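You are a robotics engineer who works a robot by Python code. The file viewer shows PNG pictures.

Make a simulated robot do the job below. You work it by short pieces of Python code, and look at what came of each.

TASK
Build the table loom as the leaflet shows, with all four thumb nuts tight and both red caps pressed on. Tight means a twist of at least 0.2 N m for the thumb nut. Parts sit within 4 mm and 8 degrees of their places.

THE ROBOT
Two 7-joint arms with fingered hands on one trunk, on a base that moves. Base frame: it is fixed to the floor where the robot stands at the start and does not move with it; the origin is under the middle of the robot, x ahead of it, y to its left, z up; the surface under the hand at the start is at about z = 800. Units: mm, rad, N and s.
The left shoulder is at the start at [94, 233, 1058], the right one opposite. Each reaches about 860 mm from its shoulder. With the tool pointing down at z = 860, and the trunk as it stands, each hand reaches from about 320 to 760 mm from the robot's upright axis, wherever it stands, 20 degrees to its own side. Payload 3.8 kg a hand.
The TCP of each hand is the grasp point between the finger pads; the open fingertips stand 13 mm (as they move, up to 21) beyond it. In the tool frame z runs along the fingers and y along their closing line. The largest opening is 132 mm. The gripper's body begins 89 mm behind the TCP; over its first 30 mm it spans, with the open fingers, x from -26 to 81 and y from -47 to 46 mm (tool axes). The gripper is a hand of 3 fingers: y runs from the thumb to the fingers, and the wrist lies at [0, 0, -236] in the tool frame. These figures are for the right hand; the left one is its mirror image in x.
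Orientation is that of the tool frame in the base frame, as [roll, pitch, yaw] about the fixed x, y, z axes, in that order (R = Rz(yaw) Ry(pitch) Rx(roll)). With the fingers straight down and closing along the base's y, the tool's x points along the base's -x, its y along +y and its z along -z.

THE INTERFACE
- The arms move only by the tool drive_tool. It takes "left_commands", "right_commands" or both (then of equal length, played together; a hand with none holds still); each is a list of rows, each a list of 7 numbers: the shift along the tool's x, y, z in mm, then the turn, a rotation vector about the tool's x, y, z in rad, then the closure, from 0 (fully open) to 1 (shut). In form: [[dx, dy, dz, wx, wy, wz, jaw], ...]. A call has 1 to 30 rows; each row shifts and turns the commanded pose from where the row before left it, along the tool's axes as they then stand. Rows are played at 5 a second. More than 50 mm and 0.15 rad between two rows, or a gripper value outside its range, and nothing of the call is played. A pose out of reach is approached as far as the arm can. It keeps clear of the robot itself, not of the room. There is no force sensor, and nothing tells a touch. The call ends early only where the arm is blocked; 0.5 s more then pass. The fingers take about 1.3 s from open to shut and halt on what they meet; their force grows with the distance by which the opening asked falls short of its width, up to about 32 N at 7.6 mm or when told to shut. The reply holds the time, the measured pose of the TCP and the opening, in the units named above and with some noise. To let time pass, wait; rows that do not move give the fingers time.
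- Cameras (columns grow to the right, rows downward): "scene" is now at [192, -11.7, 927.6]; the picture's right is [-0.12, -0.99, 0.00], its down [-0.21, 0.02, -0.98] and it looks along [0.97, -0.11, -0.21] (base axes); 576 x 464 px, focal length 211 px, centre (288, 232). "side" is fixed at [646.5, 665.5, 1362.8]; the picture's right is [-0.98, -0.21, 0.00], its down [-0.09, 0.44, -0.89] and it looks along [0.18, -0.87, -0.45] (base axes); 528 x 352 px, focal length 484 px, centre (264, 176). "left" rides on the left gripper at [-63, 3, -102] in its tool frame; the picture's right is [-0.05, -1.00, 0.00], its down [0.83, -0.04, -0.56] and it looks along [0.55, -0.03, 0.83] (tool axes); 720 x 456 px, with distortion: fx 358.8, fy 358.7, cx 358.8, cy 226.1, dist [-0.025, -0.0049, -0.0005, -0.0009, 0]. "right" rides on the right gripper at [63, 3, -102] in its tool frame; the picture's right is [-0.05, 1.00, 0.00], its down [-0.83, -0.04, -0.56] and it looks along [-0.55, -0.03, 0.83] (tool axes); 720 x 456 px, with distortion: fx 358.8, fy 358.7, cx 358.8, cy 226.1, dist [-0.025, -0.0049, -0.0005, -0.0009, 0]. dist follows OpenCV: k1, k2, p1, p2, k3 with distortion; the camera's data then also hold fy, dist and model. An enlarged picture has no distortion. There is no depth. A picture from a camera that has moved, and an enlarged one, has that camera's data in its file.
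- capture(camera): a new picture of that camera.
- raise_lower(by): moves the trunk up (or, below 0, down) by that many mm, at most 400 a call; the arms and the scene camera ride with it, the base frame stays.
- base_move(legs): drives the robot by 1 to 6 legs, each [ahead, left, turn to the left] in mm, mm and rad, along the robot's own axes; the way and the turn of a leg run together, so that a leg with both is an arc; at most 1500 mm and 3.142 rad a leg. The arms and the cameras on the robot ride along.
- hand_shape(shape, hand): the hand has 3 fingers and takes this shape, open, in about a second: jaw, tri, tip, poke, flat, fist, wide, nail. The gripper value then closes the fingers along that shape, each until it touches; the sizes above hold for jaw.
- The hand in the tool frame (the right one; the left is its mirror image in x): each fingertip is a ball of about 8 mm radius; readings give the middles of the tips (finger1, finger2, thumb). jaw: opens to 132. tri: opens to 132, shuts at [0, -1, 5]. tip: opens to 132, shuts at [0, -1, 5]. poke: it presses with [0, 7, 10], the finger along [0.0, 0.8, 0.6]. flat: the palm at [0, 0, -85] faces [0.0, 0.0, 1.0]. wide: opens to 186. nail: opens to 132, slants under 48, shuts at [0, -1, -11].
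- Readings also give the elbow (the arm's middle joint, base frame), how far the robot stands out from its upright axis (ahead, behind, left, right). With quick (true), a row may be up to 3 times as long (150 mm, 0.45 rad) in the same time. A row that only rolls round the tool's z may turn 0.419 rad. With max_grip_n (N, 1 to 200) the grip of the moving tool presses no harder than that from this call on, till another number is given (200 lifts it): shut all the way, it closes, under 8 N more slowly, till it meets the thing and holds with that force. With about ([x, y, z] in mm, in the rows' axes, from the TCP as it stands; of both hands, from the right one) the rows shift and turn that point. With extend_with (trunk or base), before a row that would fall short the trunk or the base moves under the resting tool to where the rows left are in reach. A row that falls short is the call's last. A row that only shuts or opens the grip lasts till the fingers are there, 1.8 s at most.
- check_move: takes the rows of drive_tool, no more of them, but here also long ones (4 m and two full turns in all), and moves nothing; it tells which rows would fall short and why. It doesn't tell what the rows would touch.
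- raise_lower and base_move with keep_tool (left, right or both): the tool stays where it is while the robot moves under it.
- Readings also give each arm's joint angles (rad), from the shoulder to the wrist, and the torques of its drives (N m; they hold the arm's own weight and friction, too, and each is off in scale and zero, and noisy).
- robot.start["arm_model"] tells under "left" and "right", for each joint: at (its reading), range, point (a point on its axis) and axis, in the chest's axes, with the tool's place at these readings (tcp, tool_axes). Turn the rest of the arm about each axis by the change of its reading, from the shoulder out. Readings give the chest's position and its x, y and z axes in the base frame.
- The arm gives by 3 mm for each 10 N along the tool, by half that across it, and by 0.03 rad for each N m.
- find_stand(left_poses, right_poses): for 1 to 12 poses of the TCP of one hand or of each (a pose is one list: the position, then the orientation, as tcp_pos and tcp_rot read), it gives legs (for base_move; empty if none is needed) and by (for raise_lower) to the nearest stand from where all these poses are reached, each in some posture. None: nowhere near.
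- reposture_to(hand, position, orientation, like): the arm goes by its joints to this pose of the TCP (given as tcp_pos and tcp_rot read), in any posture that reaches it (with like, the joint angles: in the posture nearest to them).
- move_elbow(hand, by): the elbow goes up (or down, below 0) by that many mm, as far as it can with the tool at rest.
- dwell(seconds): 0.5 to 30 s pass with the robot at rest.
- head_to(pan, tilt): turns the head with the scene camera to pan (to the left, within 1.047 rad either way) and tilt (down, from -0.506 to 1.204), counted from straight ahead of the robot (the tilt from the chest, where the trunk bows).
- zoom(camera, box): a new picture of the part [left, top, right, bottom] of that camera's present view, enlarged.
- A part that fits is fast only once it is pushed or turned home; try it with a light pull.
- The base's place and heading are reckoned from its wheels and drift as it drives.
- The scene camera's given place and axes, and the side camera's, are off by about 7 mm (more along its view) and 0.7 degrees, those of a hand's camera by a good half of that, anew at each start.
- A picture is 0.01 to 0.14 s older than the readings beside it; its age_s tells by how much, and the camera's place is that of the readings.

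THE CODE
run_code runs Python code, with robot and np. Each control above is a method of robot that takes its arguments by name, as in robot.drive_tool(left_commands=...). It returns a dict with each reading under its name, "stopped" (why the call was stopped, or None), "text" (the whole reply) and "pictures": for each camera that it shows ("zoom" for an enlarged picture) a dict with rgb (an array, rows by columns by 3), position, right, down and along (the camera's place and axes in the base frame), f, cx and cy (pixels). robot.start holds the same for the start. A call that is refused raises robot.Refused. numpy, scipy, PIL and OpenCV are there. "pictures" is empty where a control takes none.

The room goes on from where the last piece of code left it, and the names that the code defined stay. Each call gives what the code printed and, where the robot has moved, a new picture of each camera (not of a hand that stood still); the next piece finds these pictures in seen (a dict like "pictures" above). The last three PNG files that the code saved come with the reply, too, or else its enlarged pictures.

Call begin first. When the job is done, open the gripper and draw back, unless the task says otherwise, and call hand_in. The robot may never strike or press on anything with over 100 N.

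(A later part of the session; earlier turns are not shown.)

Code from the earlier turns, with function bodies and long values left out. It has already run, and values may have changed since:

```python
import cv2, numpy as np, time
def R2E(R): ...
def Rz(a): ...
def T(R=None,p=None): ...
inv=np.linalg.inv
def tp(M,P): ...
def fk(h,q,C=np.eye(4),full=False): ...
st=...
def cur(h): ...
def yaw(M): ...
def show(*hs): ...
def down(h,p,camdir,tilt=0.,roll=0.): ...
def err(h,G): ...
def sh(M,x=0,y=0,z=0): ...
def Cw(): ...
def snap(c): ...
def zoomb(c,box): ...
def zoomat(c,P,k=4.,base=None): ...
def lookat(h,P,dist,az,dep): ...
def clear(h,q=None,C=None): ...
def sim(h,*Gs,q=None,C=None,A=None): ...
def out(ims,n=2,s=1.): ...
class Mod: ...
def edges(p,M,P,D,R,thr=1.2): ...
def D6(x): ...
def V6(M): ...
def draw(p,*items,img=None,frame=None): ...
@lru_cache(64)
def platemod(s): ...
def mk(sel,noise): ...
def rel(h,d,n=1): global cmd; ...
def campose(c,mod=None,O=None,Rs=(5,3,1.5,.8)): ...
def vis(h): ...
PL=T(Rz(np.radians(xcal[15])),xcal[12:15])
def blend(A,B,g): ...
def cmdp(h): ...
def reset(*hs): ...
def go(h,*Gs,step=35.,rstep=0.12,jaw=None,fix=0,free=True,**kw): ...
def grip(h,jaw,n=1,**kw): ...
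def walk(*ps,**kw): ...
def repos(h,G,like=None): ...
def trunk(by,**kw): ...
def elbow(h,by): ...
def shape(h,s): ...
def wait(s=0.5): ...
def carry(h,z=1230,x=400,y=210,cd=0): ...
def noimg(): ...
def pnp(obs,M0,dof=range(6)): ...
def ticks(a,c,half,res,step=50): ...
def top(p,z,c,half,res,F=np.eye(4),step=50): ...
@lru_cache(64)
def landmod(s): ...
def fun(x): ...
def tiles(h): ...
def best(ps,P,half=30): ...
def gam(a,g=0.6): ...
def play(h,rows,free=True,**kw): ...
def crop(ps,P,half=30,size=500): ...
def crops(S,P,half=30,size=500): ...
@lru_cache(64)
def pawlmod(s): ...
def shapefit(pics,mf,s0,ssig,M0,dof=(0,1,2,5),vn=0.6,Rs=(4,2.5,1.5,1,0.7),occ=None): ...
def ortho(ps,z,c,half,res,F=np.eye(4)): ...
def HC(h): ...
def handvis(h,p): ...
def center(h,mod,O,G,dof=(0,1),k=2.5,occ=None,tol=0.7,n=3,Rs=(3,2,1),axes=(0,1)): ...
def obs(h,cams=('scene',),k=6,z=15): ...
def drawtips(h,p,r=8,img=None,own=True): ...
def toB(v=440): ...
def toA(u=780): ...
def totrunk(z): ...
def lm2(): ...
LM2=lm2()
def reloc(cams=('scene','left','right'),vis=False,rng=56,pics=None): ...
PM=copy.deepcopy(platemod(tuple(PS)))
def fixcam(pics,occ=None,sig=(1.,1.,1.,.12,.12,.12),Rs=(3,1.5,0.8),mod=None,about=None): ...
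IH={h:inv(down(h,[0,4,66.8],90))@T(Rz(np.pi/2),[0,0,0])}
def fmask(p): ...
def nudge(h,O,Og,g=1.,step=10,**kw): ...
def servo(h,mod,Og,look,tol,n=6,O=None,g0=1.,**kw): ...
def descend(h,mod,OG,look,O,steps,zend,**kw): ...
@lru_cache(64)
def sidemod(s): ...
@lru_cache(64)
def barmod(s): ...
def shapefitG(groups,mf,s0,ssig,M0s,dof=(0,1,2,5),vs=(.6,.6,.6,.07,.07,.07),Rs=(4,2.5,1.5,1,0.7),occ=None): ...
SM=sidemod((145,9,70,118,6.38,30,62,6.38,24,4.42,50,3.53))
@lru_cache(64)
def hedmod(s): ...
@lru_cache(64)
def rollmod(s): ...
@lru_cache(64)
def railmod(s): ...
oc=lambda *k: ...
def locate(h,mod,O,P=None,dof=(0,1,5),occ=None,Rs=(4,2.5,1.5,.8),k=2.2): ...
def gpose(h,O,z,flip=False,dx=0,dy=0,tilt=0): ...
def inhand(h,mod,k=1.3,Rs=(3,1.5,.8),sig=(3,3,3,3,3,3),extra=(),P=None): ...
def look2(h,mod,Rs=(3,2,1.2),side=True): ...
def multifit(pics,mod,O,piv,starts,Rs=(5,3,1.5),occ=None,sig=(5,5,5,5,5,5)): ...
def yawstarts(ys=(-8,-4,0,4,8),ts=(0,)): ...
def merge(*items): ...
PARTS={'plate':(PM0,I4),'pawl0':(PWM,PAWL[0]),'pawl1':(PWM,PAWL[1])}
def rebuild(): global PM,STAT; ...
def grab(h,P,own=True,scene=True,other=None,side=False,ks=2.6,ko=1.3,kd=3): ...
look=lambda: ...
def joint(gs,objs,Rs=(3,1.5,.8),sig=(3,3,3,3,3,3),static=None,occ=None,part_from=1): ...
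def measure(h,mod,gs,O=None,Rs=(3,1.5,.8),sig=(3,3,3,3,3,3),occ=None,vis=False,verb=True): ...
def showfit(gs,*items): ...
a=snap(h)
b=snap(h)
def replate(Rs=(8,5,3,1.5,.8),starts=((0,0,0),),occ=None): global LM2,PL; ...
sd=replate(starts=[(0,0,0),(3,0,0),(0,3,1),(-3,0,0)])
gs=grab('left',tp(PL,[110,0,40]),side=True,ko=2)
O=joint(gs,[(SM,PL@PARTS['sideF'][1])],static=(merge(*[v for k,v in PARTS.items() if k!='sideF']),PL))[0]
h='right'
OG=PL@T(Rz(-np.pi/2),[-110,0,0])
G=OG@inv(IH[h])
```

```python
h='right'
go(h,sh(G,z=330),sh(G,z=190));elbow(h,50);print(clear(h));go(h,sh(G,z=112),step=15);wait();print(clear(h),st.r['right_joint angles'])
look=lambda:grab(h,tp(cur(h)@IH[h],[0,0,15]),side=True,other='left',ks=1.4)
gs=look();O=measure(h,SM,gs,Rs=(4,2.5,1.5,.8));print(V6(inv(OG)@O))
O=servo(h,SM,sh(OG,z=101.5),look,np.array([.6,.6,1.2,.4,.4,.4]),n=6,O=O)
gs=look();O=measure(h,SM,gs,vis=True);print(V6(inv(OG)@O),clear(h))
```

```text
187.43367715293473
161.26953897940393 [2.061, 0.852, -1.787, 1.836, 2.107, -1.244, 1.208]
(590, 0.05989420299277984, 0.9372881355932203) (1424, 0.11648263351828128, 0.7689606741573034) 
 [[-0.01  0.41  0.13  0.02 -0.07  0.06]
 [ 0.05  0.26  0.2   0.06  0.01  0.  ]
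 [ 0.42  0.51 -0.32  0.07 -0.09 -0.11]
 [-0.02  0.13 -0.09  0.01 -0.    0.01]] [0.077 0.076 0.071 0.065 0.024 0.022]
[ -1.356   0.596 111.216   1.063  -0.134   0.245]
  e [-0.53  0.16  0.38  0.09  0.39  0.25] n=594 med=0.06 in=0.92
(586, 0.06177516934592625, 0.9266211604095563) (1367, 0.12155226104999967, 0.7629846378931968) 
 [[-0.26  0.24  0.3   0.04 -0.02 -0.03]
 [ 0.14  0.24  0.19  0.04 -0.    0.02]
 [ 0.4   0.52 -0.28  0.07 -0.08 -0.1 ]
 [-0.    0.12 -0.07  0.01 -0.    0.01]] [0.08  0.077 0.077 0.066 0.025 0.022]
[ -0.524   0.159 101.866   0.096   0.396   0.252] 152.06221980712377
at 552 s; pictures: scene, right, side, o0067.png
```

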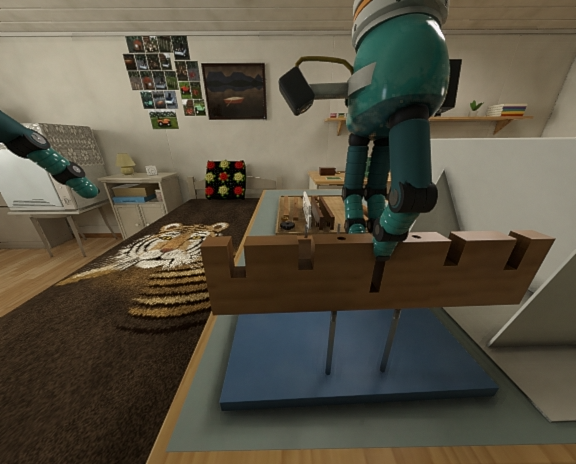

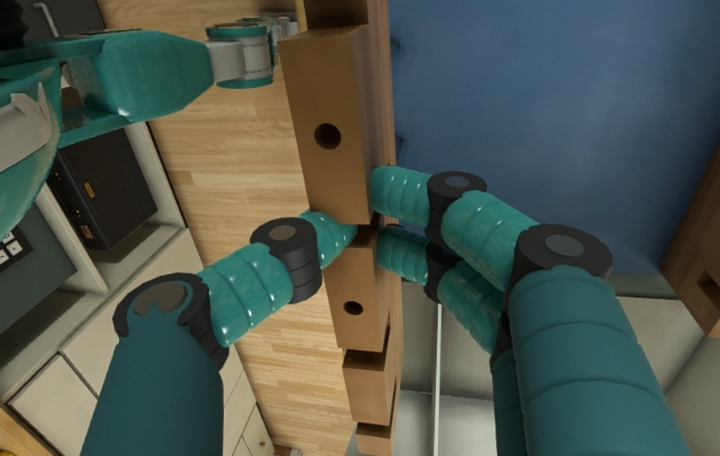

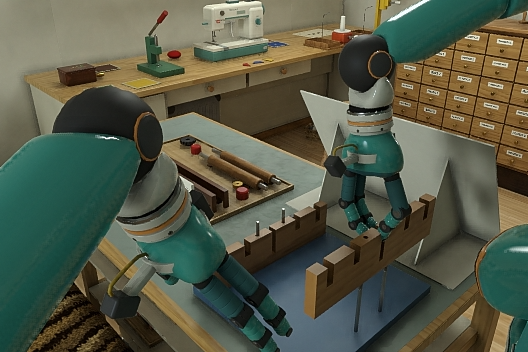

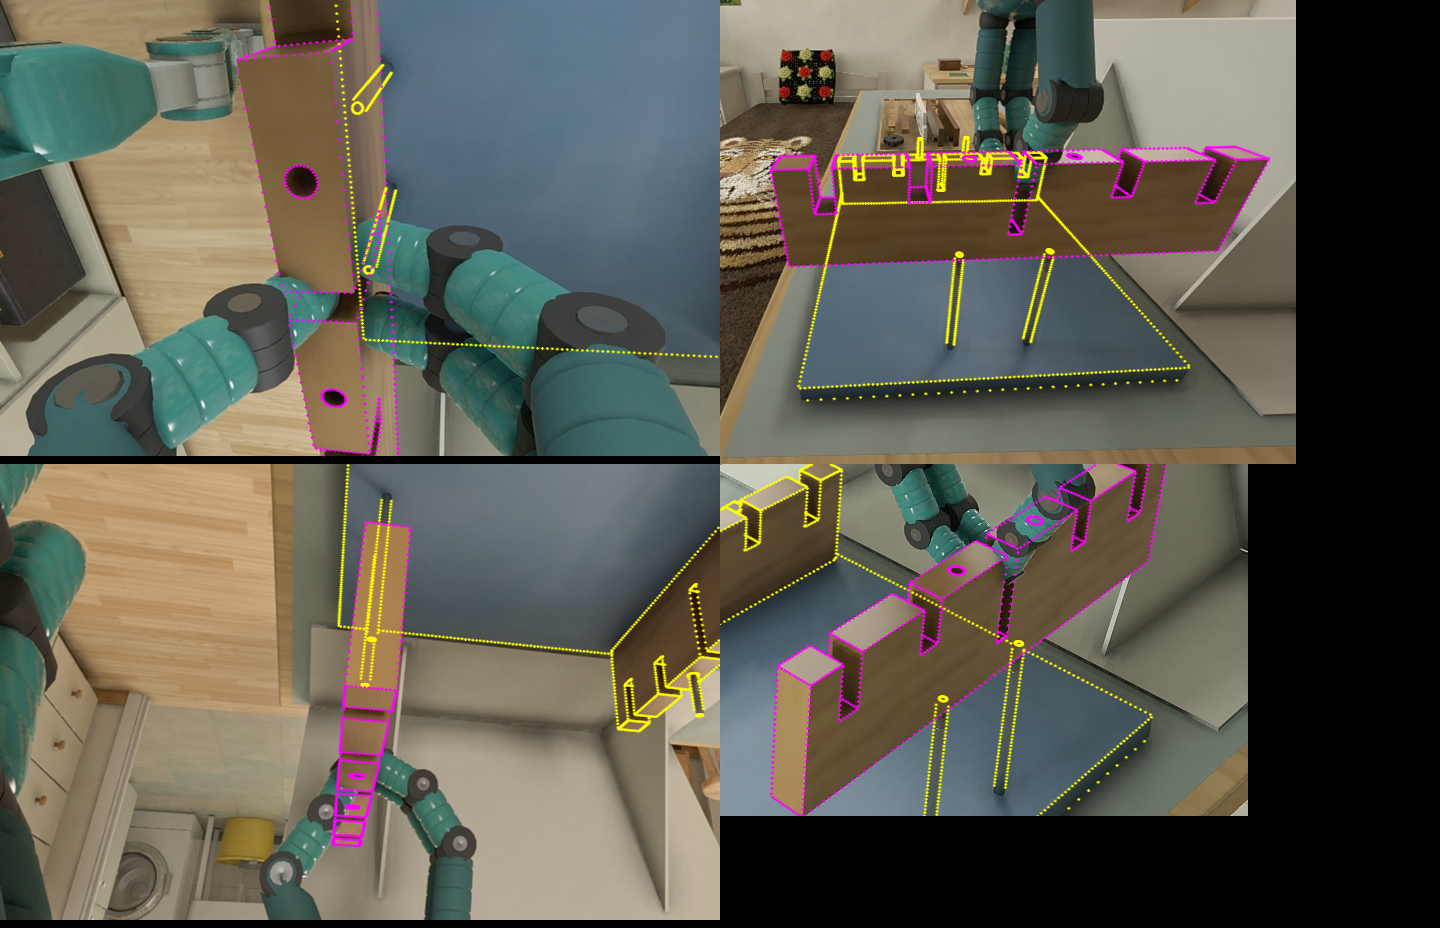

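```python
IH0=IH[h].copy()
nudge(h,O,T(O[:3,:3],[*(0.5*(OG[:2,3]+O[:2,3])),O[2,3]]))
O=descend(h,SM,OG,look,O,[7,8,15,20,20,20,12,3],0.3)
showfit(st.gs,(SM,O));print(clear(h),st.cx.round(2))
```

```text
e [-0.78  0.27 95.44 -0.15  0.34  0.01] slip [-0.1  0.1  0.   0.1  0.  -0. ] in=0.92
  e [-0.83  0.25 87.78 -0.13  0.31  0.  ] slip [-0.   0.1  0.   0.1  0.  -0. ] in=0.92
  e [-0.46  0.58 71.94 -0.07  0.34  0.  ] slip [ 0.   0.1 -0.   0.1 -0.   0. ] in=0.89
  e [-0.47 -0.39 52.41  0.09  0.45  0.09] slip [-0.2  0.3  0.1  0.3  0.1  0.1] in=0.90
  e [ 0.46 -0.18 33.39  0.46  0.49  0.07] slip [-0.1  0.6 -0.   0.6  0.1  0. ] in=0.90
  e [ 0.32  0.07 14.1   0.48  0.39  0.07] slip [-0.   0.7 -0.1  0.7  0.   0.1] in=0.91
  e [-0.16  0.14  2.98  0.53  0.72  0.06] slip [-1.3  1.   0.6  0.7  0.4  0. ] in=0.90
  e [0.65 0.25 0.5  0.65 0.04 0.05] slip [ 0.2  1.  -0.   0.8 -0.2  0.1] in=0.91
91.34024042508554 [[-0.15  0.4   0.7  -0.01  0.07 -0.04]
 [-0.18  0.06  0.47  0.    0.03 -0.02]
 [ 0.57  0.16 -0.05  0.01 -0.09 -0.1 ]
 [-0.12  0.14  0.21  0.01  0.    0.01]]
at 564 s; pictures: scene, right, side, o0068.png
```

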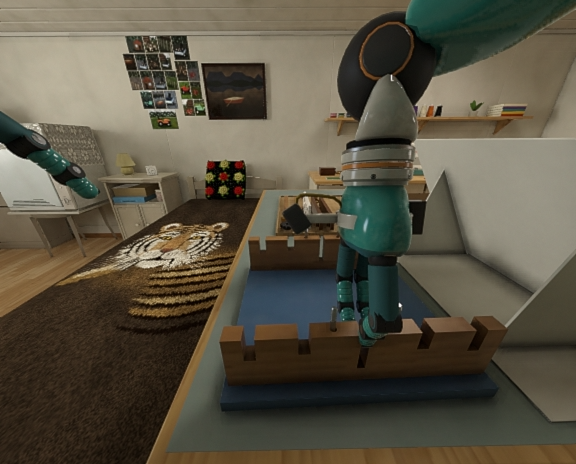

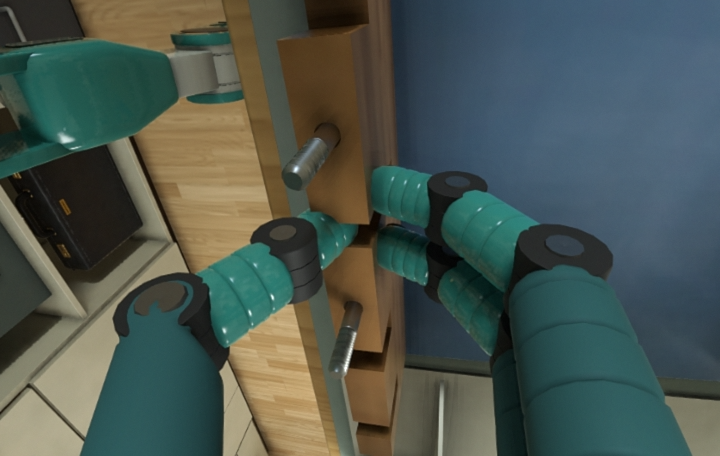

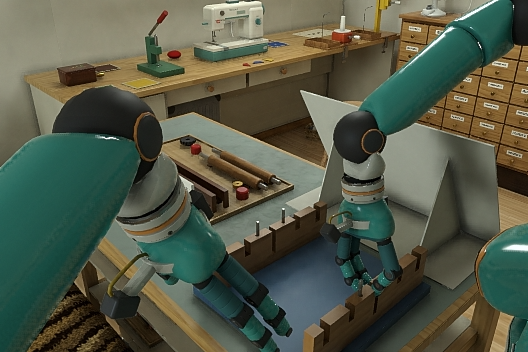

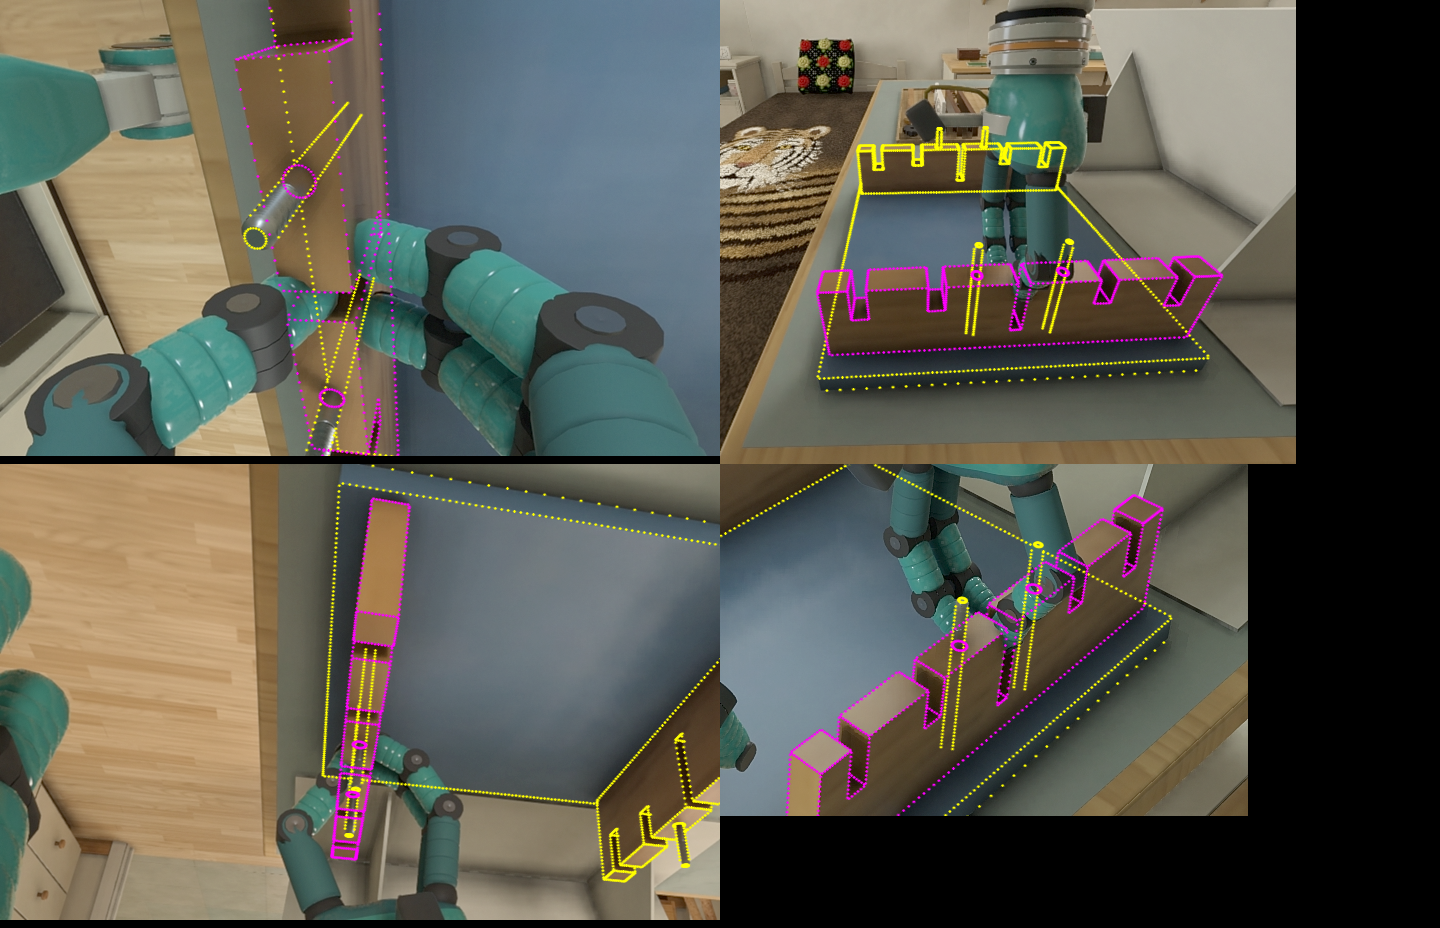

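```python
ON=O
h='left'
Gp=down(h,tp(PL,[30,112,12.5]),-90,8)
print(sim(h,sh(Gp,z=130,y=60),sh(Gp,z=30),Gp))
grip(h,1.0,max_grip_n=200)
go(h,sh(Gp,z=130,y=60),sh(Gp,z=40));go(h,sh(Gp,z=6),step=10);wait();print(err(h,Gp),st.r['left_joint torques'])
for d in (3,3,3):
    go(h,sh(cmdp(h),z=-d),free=False);print((cmdp(h)[2,3]-Gp[2,3]).round(1),err(h,Gp)[:3],st.r['left_joint torques'],st.r['left_fingertips'])
out([zoomat('side',Gp[:3,3],4),zoomat('scene',Gp[:3,3]+[0,0,30],2)])
```

```text
[(np.float64(0.0), 364, array([ 1.38,  0.73, -0.92,  1.49,  1.45, -1.67, -2.15])), (np.float64(0.1), 288, array([ 1.31,  0.54, -1.03,  1.36,  1.31, -1.51, -2.14])), (np.float64(0.0), 284, array([ 1.27,  0.52, -1.06,  1.32,  1.28, -1.46, -2.16]))]
[-0.98 -0.41  5.15  0.09 -0.15  0.13] [16.86, 4.78, 5.71, 2.2, -0.08, 0.08, -0.03]
2.7 [ 0.25 -0.2   1.25] [16.62, 3.75, 5.31, 1.93, -0.09, 0.14, -0.02] [[-12.1, -1.7, 1.5], [11.1, -1.8, 2.4], [0.3, 0.8, 0.6]]
-0.3 [-0.75 -0.22 -0.85] [16.63, 4.1, 5.08, 2.09, -0.18, 0.09, -0.05] [[-12.1, -1.7, 1.5], [11.1, -1.8, 2.4], [0.3, 0.8, 0.6]]
-3.3 [-0.82 -0.29 -1.15] [14.68, 3.93, 3.22, 1.08, -0.38, 0.2, -0.06] [[-12.1, -1.7, 1.5], [11.7, -2.5, 2.7], [-0.5, 1.2, 0.7]]
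at 577 s; pictures: scene, left, side, o0069.png
```

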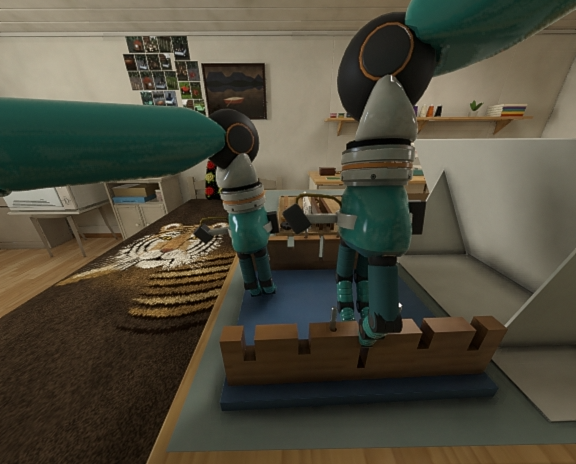

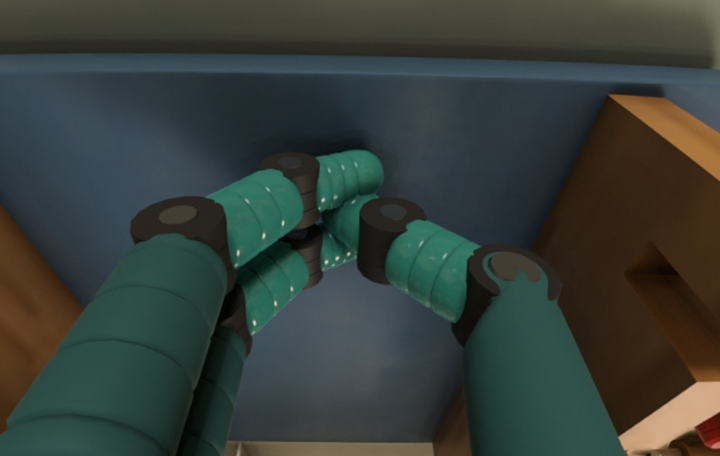

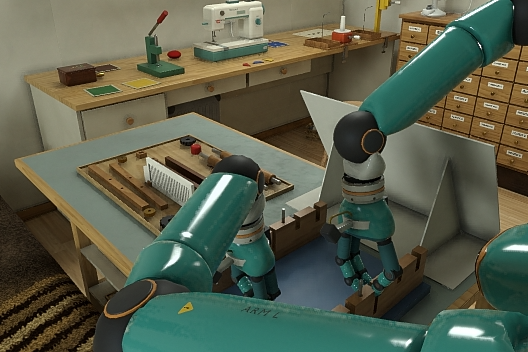

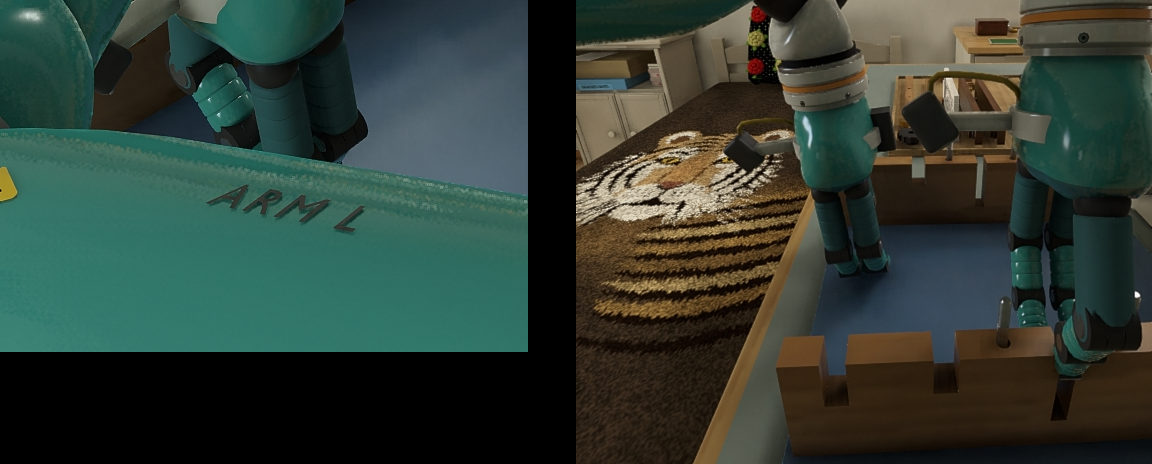

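```python
def tau(h,n=3):
    L=[st.r[h+'_joint torques']]
    for i in range(n-1): wait(0.5);L.append(st.r[h+'_joint torques'])
    return np.mean(L,0)
def wrench(h,dtau):
    M,pts,axs=fk(h,st.r[h+'_joint angles'],Cw(),True);J=np.vstack([np.cross(axs,M[:3,3]-pts).T/1000,axs.T]);w=1/np.array([.25,.25,.2,.15,.08,.06,.06])
    A=np.vstack([J.T*w[:,None],np.diag([.02,.02,.02,2,2,1])]);return -np.linalg.lstsq(A,np.r_[dtau*w,np.zeros(6)],rcond=None)[0]   # force of the world on the hand
tl0=np.array([16.65,4.1,5.3,2.05,-.1,.1,-.03])
go('left',sh(cmdp('left'),z=-4),free=False);print('left',wrench('left',tau('left')-tl0).round(1))
tr0=tau('right');ims=[]
for j in (0.93,0.88,0.83,0.78):
    grip('right',j);wait();print(j,st.r['right_fingertips'],wrench('right',tau('right',2)-tr0).round(1),wrench('left',tau('left',1)-tl0).round(1));ims.append(snap('right'))
out(ims)
```

```text
left [-2.7 -0.6 10.7  0.3  0.3 -0. ]
0.93 [[11.6, 12.0, 5.6], [-12.7, 12.5, 5.3], [0.4, -9.6, 2.3]] [-2.4  0.4  0.4 -0.1 -0.3  0. ] [-3.4 -1.1 10.3  0.4  0.   0. ]
0.88 [[12.0, 16.4, 4.2], [-12.3, 15.8, 5.3], [0.0, -16.9, 3.9]] [-1.2 -0.   1.8 -0.1 -0.3 -0. ] [-2.1 -1.3  9.6  0.5  0.4 -0. ]
0.83 [[11.5, 18.5, 4.7], [-11.8, 18.3, 4.7], [-0.6, -21.2, 4.9]] [-4.4  0.5  1.7 -0.2 -0.1  0.1] [-2.3 -1.4  8.7  0.5  0.3 -0.1]
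0.78 [[13.3, 22.6, 5.5], [-11.7, 21.6, 5.5], [0.1, -23.8, 3.9]] [-5.1 -0.9  2.3  0.1 -0.3  0. ] [-3.3  0.1 10.   0.2  0.1  0.1]
at 589 s; pictures: scene, right, side, o0070.png
```

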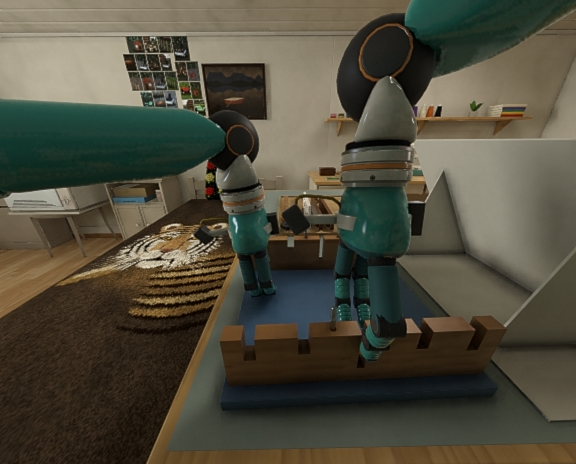

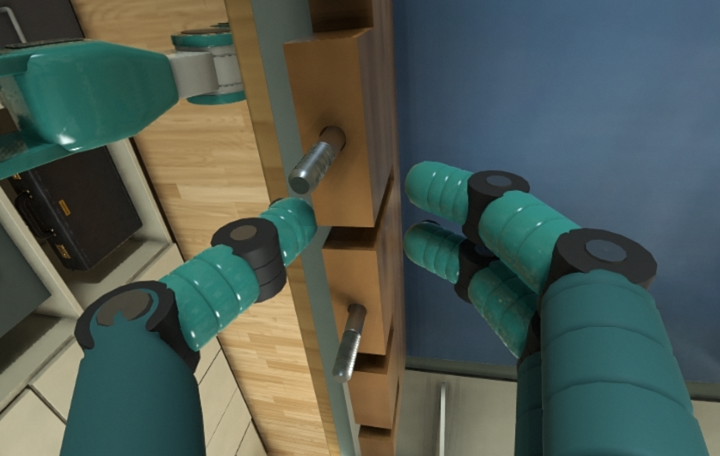

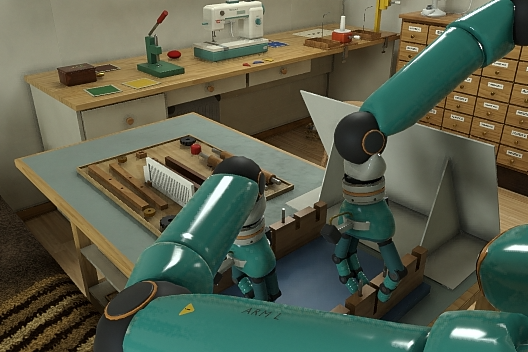

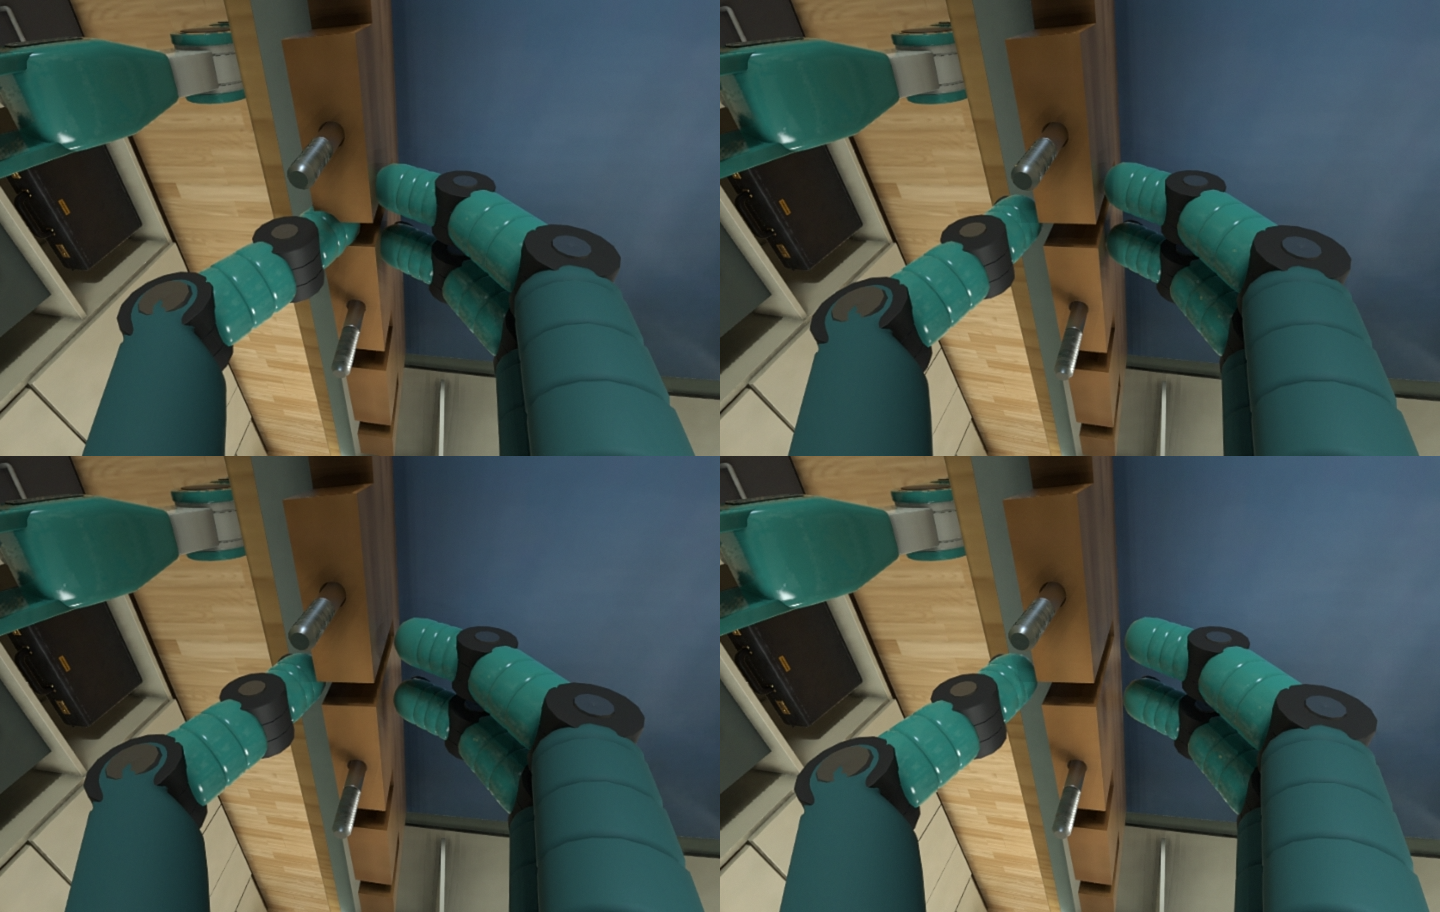

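```python
grip('right',0.68);go('right',sh(cmdp('right'),z=70),step=12);go('right',sh(cmdp('right'),z=80),jaw=0.)
go('left',sh(cmdp('left'),z=110),step=20);go('left',lookat('left',[176,402,860],400,-88,50),jaw=0.)
go('right',lookat('right',[176,402,860],380,0,65));wait();print(clear('right'))
PARTS['sideN']=(SM,inv(PL)@ON);rebuild()
def survey(names,cams=('left','right','scene'),sig=(1,1,1,1,1,1.5),vis=True,Rs=(3,1.5,.8),P=None,k=1.6):
    P=tp(PL,[0,0,50]) if P is None else P;gs=[]
    for c in cams:
        s0=snap(c);gs.append([s0,zoomat(c,P,{'scene':1.3,'side':2.2}.get(c,k),s0)])
    base=merge(*[v for q,v in PARTS.items() if q not in names])
    Os=joint(gs,[(PARTS[q][0],PL@PARTS[q][1]) for q in names],Rs,sig,static=(base,PL),part_from=0)
    for q,O in zip(names,Os): PARTS[q]=(PARTS[q][0],inv(PL)@O);M=PARTS[q][1];print(q,M[:3,3].round(2),'rpy',np.degrees(R2E(M[:3,:3])).round(2))
    rebuild();print(st.q,st.qs,st.cx[:,:3].round(1).tolist())
    if vis: showfit(gs)
    return gs
gs=survey(['sideF','sideN'])
```

```text
162.98340126832863
sideF [110.56   0.72   0.39] rpy [  0.28   0.03 -91.16]
sideN [-110.28   -0.76    0.33] rpy [  0.09   0.05 -89.94]
(2664, 0.15945979014815448, 0.7128378378378378) (856, 0.273630127894063, 0.5338785046728972) [[-0.2, 0.3, -0.0], [0.7, -0.4, 0.2], [0.2, 0.1, 0.3]]
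at 600 s; pictures: scene, right, left, side, o0071.png
```

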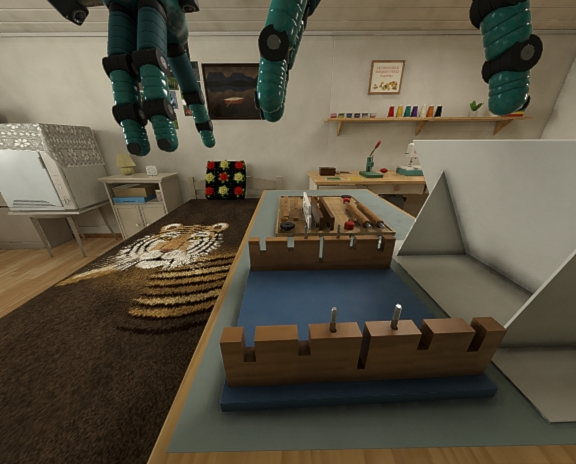

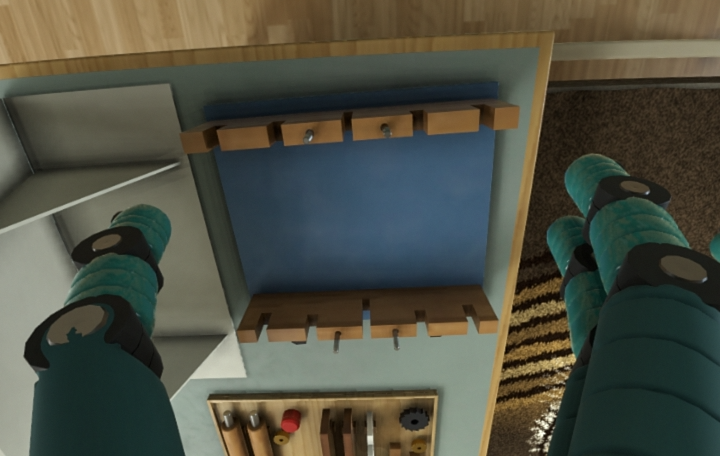

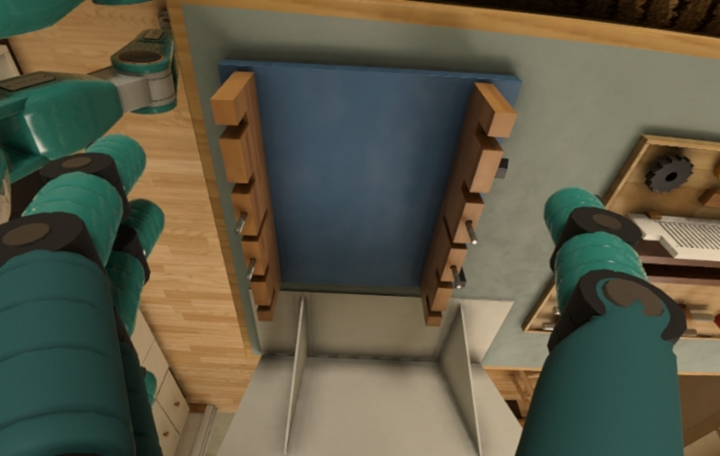

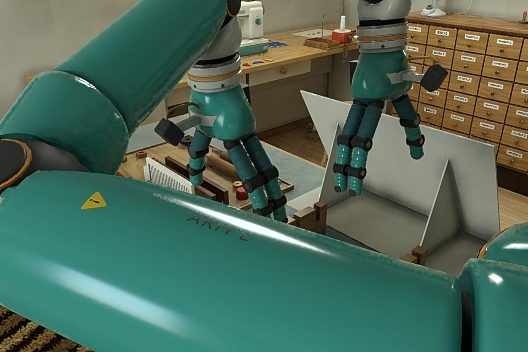

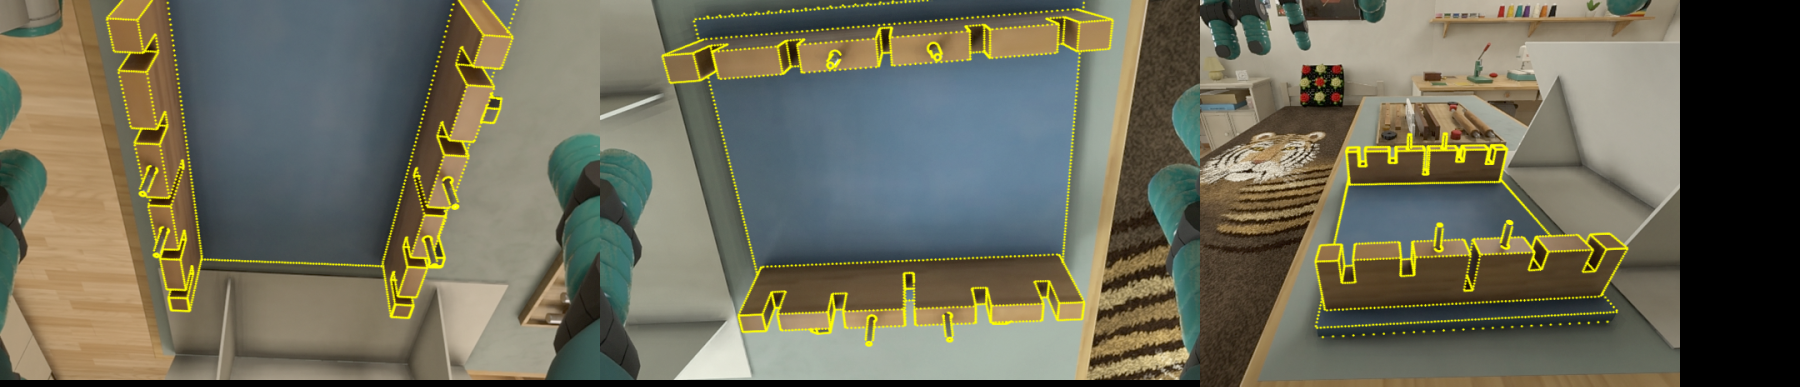

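```python
def gaps():
    F=PARTS['sideF'][1];N=PARTS['sideN'][1]
    return [round(float(tp(F,[s,0,50])[0]-tp(N,[s,0,50])[0]),2) for s in (-118,-62,0,62,118)]   # from +y to -y
print(gaps())
h='left'
SFw=PL@PARTS['sideF'][1]
face=tp(SFw,[-135,9,62])
G=down(h,face+[8-28+3,0,4],np.degrees(yaw(PL))-90)
print(sim(h,sh(G,z=80),G))
go(h,sh(G,z=80));grip(h,0.7);go(h,G,step=12);wait();print(st.r['left_fingertips'],err(h,G))
def thumbgap():
    gs=survey(['sideF','sideN'],vis=False);H=handvis('left',gs[0][0]);t=tp(inv(PL@PARTS['sideF'][1])@H,st.r['left_fingertips'][2]);print('thumb in panel frame',t.round(1),'gaps',gaps());return gs
gs=thumbgap()
go(h,sh(cmdp(h),x=-4.5),step=2,free=False);wait();gs=thumbgap();showfit(gs)
```

```text
[223.19, 222.0, 220.68, 219.36, 218.17]
[(np.float64(0.1), 316, array([ 1.63,  0.45, -1.13,  0.89,  1.45, -1.64, -2.35])), (np.float64(0.0), 305, array([ 1.52,  0.4 , -1.18,  0.85,  1.4 , -1.52, -2.37]))]
[[-12.4, 28.5, 4.9], [11.9, 28.4, 4.6], [0.1, -28.1, 5.1]] [ 2.28 -0.6  -0.45  0.11  0.15 -0.06]
sideF [110.53   0.71   0.43] rpy [  0.21   0.01 -91.22]
sideN [-110.1    -0.84    0.48] rpy [  0.21   0.03 -89.96]
(1989, 0.15085880612371744, 0.7380593262946205) (876, 0.23544969097605387, 0.5821917808219178) [[-0.3, 0.5, -0.5], [0.5, -0.1, 0.1], [0.3, -0.1, 0.3]]
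thumb in panel frame [-134.1   21.7   60.4] gaps [223.23, 222.0, 220.63, 219.27, 218.04]
sideF [110.52   0.74   0.38] rpy [  0.16  -0.02 -91.21]
sideN [-110.11   -0.86    0.45] rpy [  0.21   0.02 -89.95]
(2090, 0.14864103808440696, 0.7248803827751196) (848, 0.24613343934724285, 0.5625) [[0.3, 0.3, -0.8], [0.7, -0.2, 0.1], [0.3, -0.0, 0.3]]
thumb in panel frame [-135.1   17.9   62.7] gaps [223.28, 222.05, 220.68, 219.31, 218.07]
at 608 s; pictures: scene, left, side, o0072.png
```

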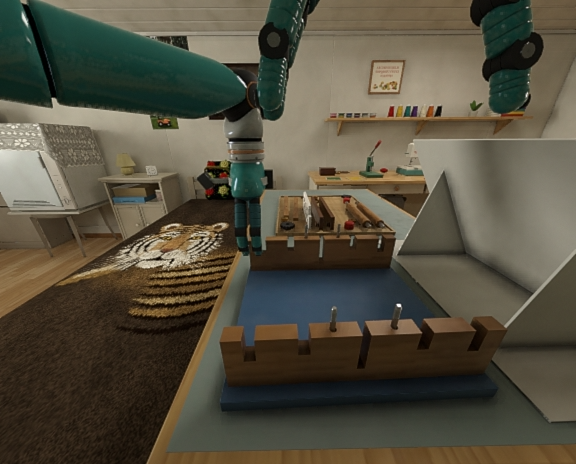

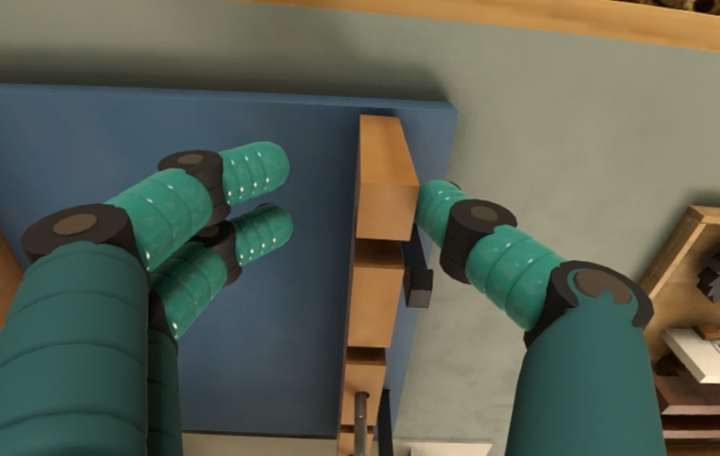

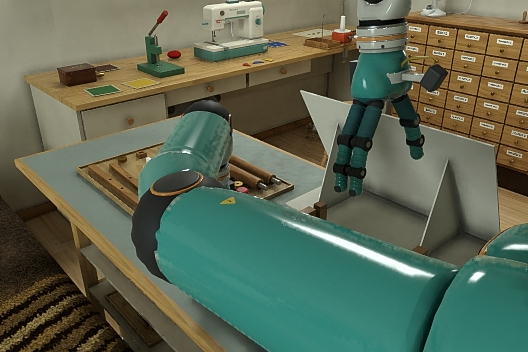

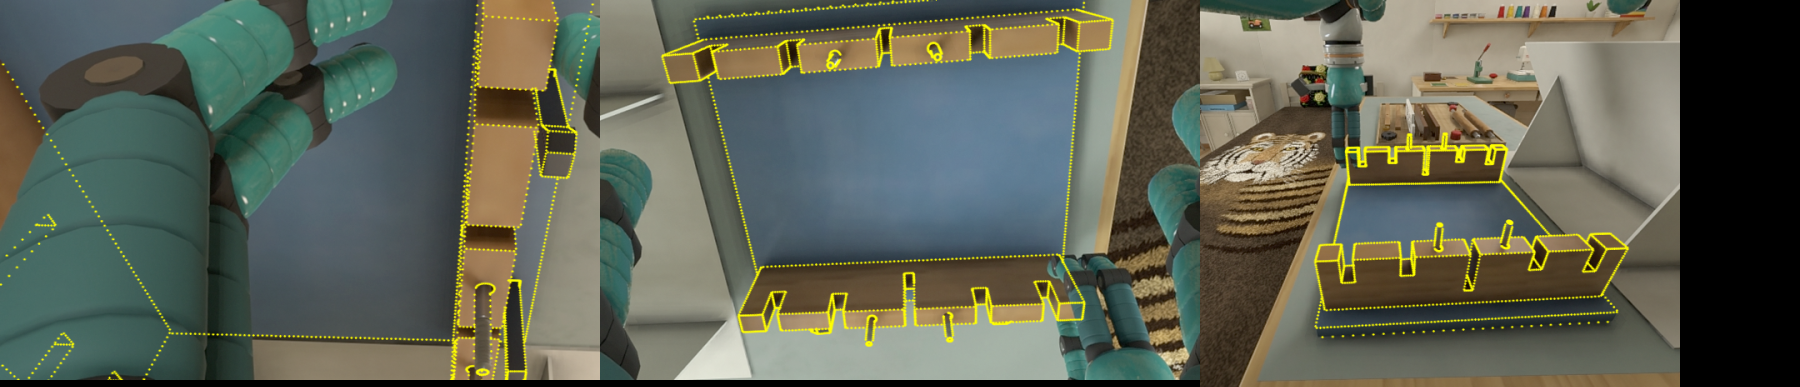

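```python
for i in range(4):
    g=gaps()[1]
    if g<220.65: break
    go(h,sh(cmdp(h),x=-min(2.2,max(1.0,(g-220.3)/0.6*0.7))),step=1,free=False);wait();gs=thumbgap()
go(h,sh(cmdp(h),x=6),step=3,free=False);go(h,sh(cmdp(h),z=60),step=15);go(h,lookat('left',[176,402,860],400,-88,50),jaw=0.);wait()
gs=survey(['sideF','sideN']);print(gaps())
```

```text
sideF [110.54   0.7    0.31] rpy [  0.27  -0.02 -90.9 ]
sideN [-110.1    -0.81    0.45] rpy [  0.2    0.05 -89.96]
(1922, 0.14843723786557456, 0.7133194588969823) (834, 0.2556622140149913, 0.5563549160671463) [[-0.5, 0.3, -0.3], [0.7, -0.2, 0.1], [0.3, -0.1, 0.4]]
thumb in panel frame [-136.    16.4   61.6] gaps [222.54, 221.61, 220.59, 219.56, 218.64]
sideF [110.35   0.7    0.38] rpy [  0.56  -0.   -89.9 ]
sideN [-110.04   -0.85    0.49] rpy [  0.25   0.04 -89.94]
(1913, 0.1563222720214298, 0.7051751176163095) (855, 0.2496872053773318, 0.5415204678362573) [[-0.4, 0.9, -0.1], [0.7, -0.2, 0.1], [0.4, -0.0, 0.3]]
thumb in panel frame [-135.1   17.2   61.4] gaps [220.03, 220.07, 220.11, 220.16, 220.2]
sideF [109.94   0.69   0.4 ] rpy [  0.25   0.04 -89.89]
sideN [-110.29   -0.73    0.28] rpy [  0.09   0.06 -89.96]
(2630, 0.16252788902744478, 0.7022813688212928) (873, 0.26837157693548125, 0.5246277205040092) [[-1.0, 0.1, 0.6], [0.8, -0.5, 0.1], [0.2, 0.2, 0.2]]
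[219.94, 220.01, 220.09, 220.16, 220.23]
at 615 s; pictures: scene, left, side, o0073.png
```

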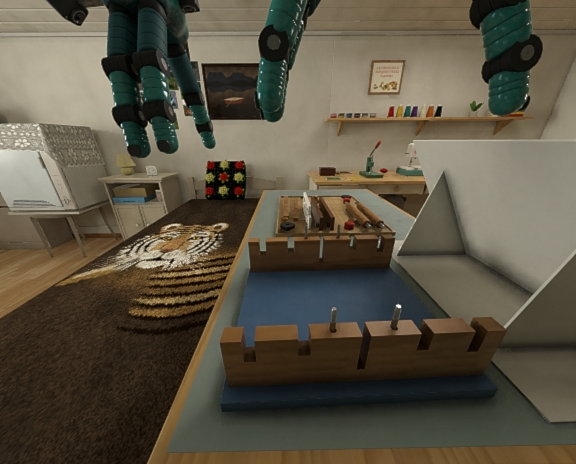

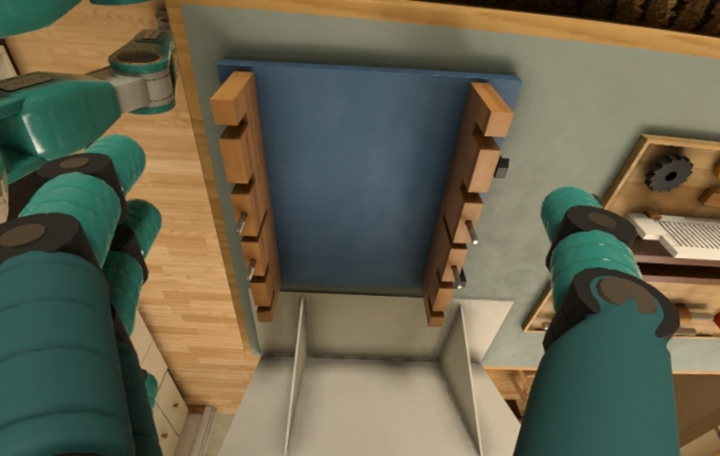

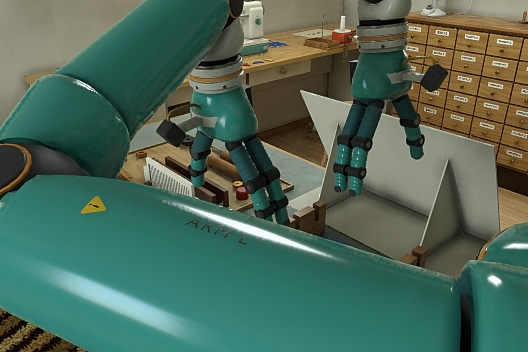

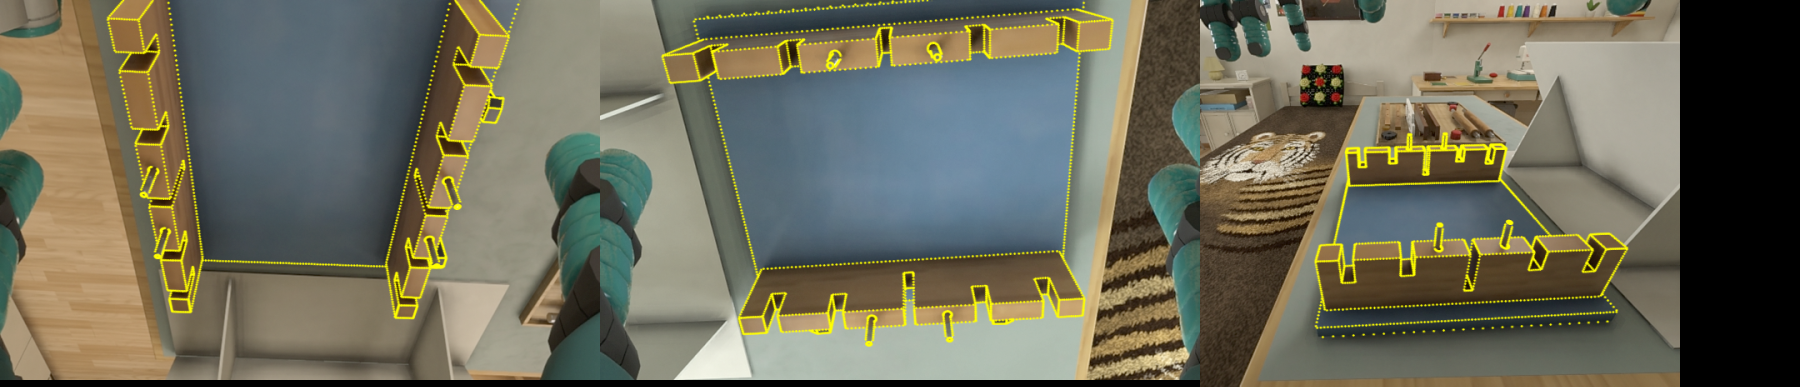

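```python
go('left',down('left',[120,650,1120],-40),carry('left',1225));go('right',carry('right',1225));toA(700)
p=snap('right');p.fix=HC('right')
for n,(u,v,x) in dict(fd=(491,181,20.5),fm=(598,249,23),td=(247,233,9.5),tm=(128,302,12)).items(): print(n,p.onz(u,v,x,ax=0))
print('open')
for n,(u,v,x) in dict(fd=(629,187,20.5),fm=(679,267,23),td=(108,241,9.5),tm=(82,319,12)).items(): print(n,p.onz(u,v,x,ax=0))
sd=replate(starts=[(0,0,0)]);out([draw(q,(PM,PL)) for q in sd],3)
```

```text
reloc dx 26.0 dy -11.0 da -1.42 n=674 med=1.30 in=0.18 peak 1.96
robot [ 673. -418.] 91.3 chest z 1179.8 out [450.0, 280.0, 502.0, 503.0] t 643.6
left [ 454.9  -22.9 1227.2] x [-0.021  1.    -0.001] z [ 0.006 -0.001 -1.   ] w 131.8 q [ 2.11  1.25 -1.29  1.7   2.12 -1.88 -0.56] elb [ 235. -198. 1361.]
right [ 875.8  -15.3 1226.1] x [ 0.017 -1.     0.004] z [ 0.003 -0.004 -1.   ] w 130.7 q [ 2.14  1.25 -1.33  1.7   2.13 -1.86 -0.56] elb [1103. -181. 1366.]
fd [ 20.5    35.748 -13.768]
fm [ 23.     44.819 -47.395]
td [  9.5   -31.19  -17.037]
tm [ 12.    -49.125 -45.202]
open
fd [ 20.5    68.436 -20.281]
fm [ 23.     55.682 -53.302]
td [  9.5   -71.069 -18.082]
tm [ 12.    -56.553 -49.738]
plate moved [-0.16 -0.16  0.   -0.    0.    0.02] (1150, 0.07277364250132567, 0.8808695652173913) now [175.9 402.1 819.4  -0.    0.    1.8]
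at 644 s; pictures: scene, right, left, side, o0074.png
```

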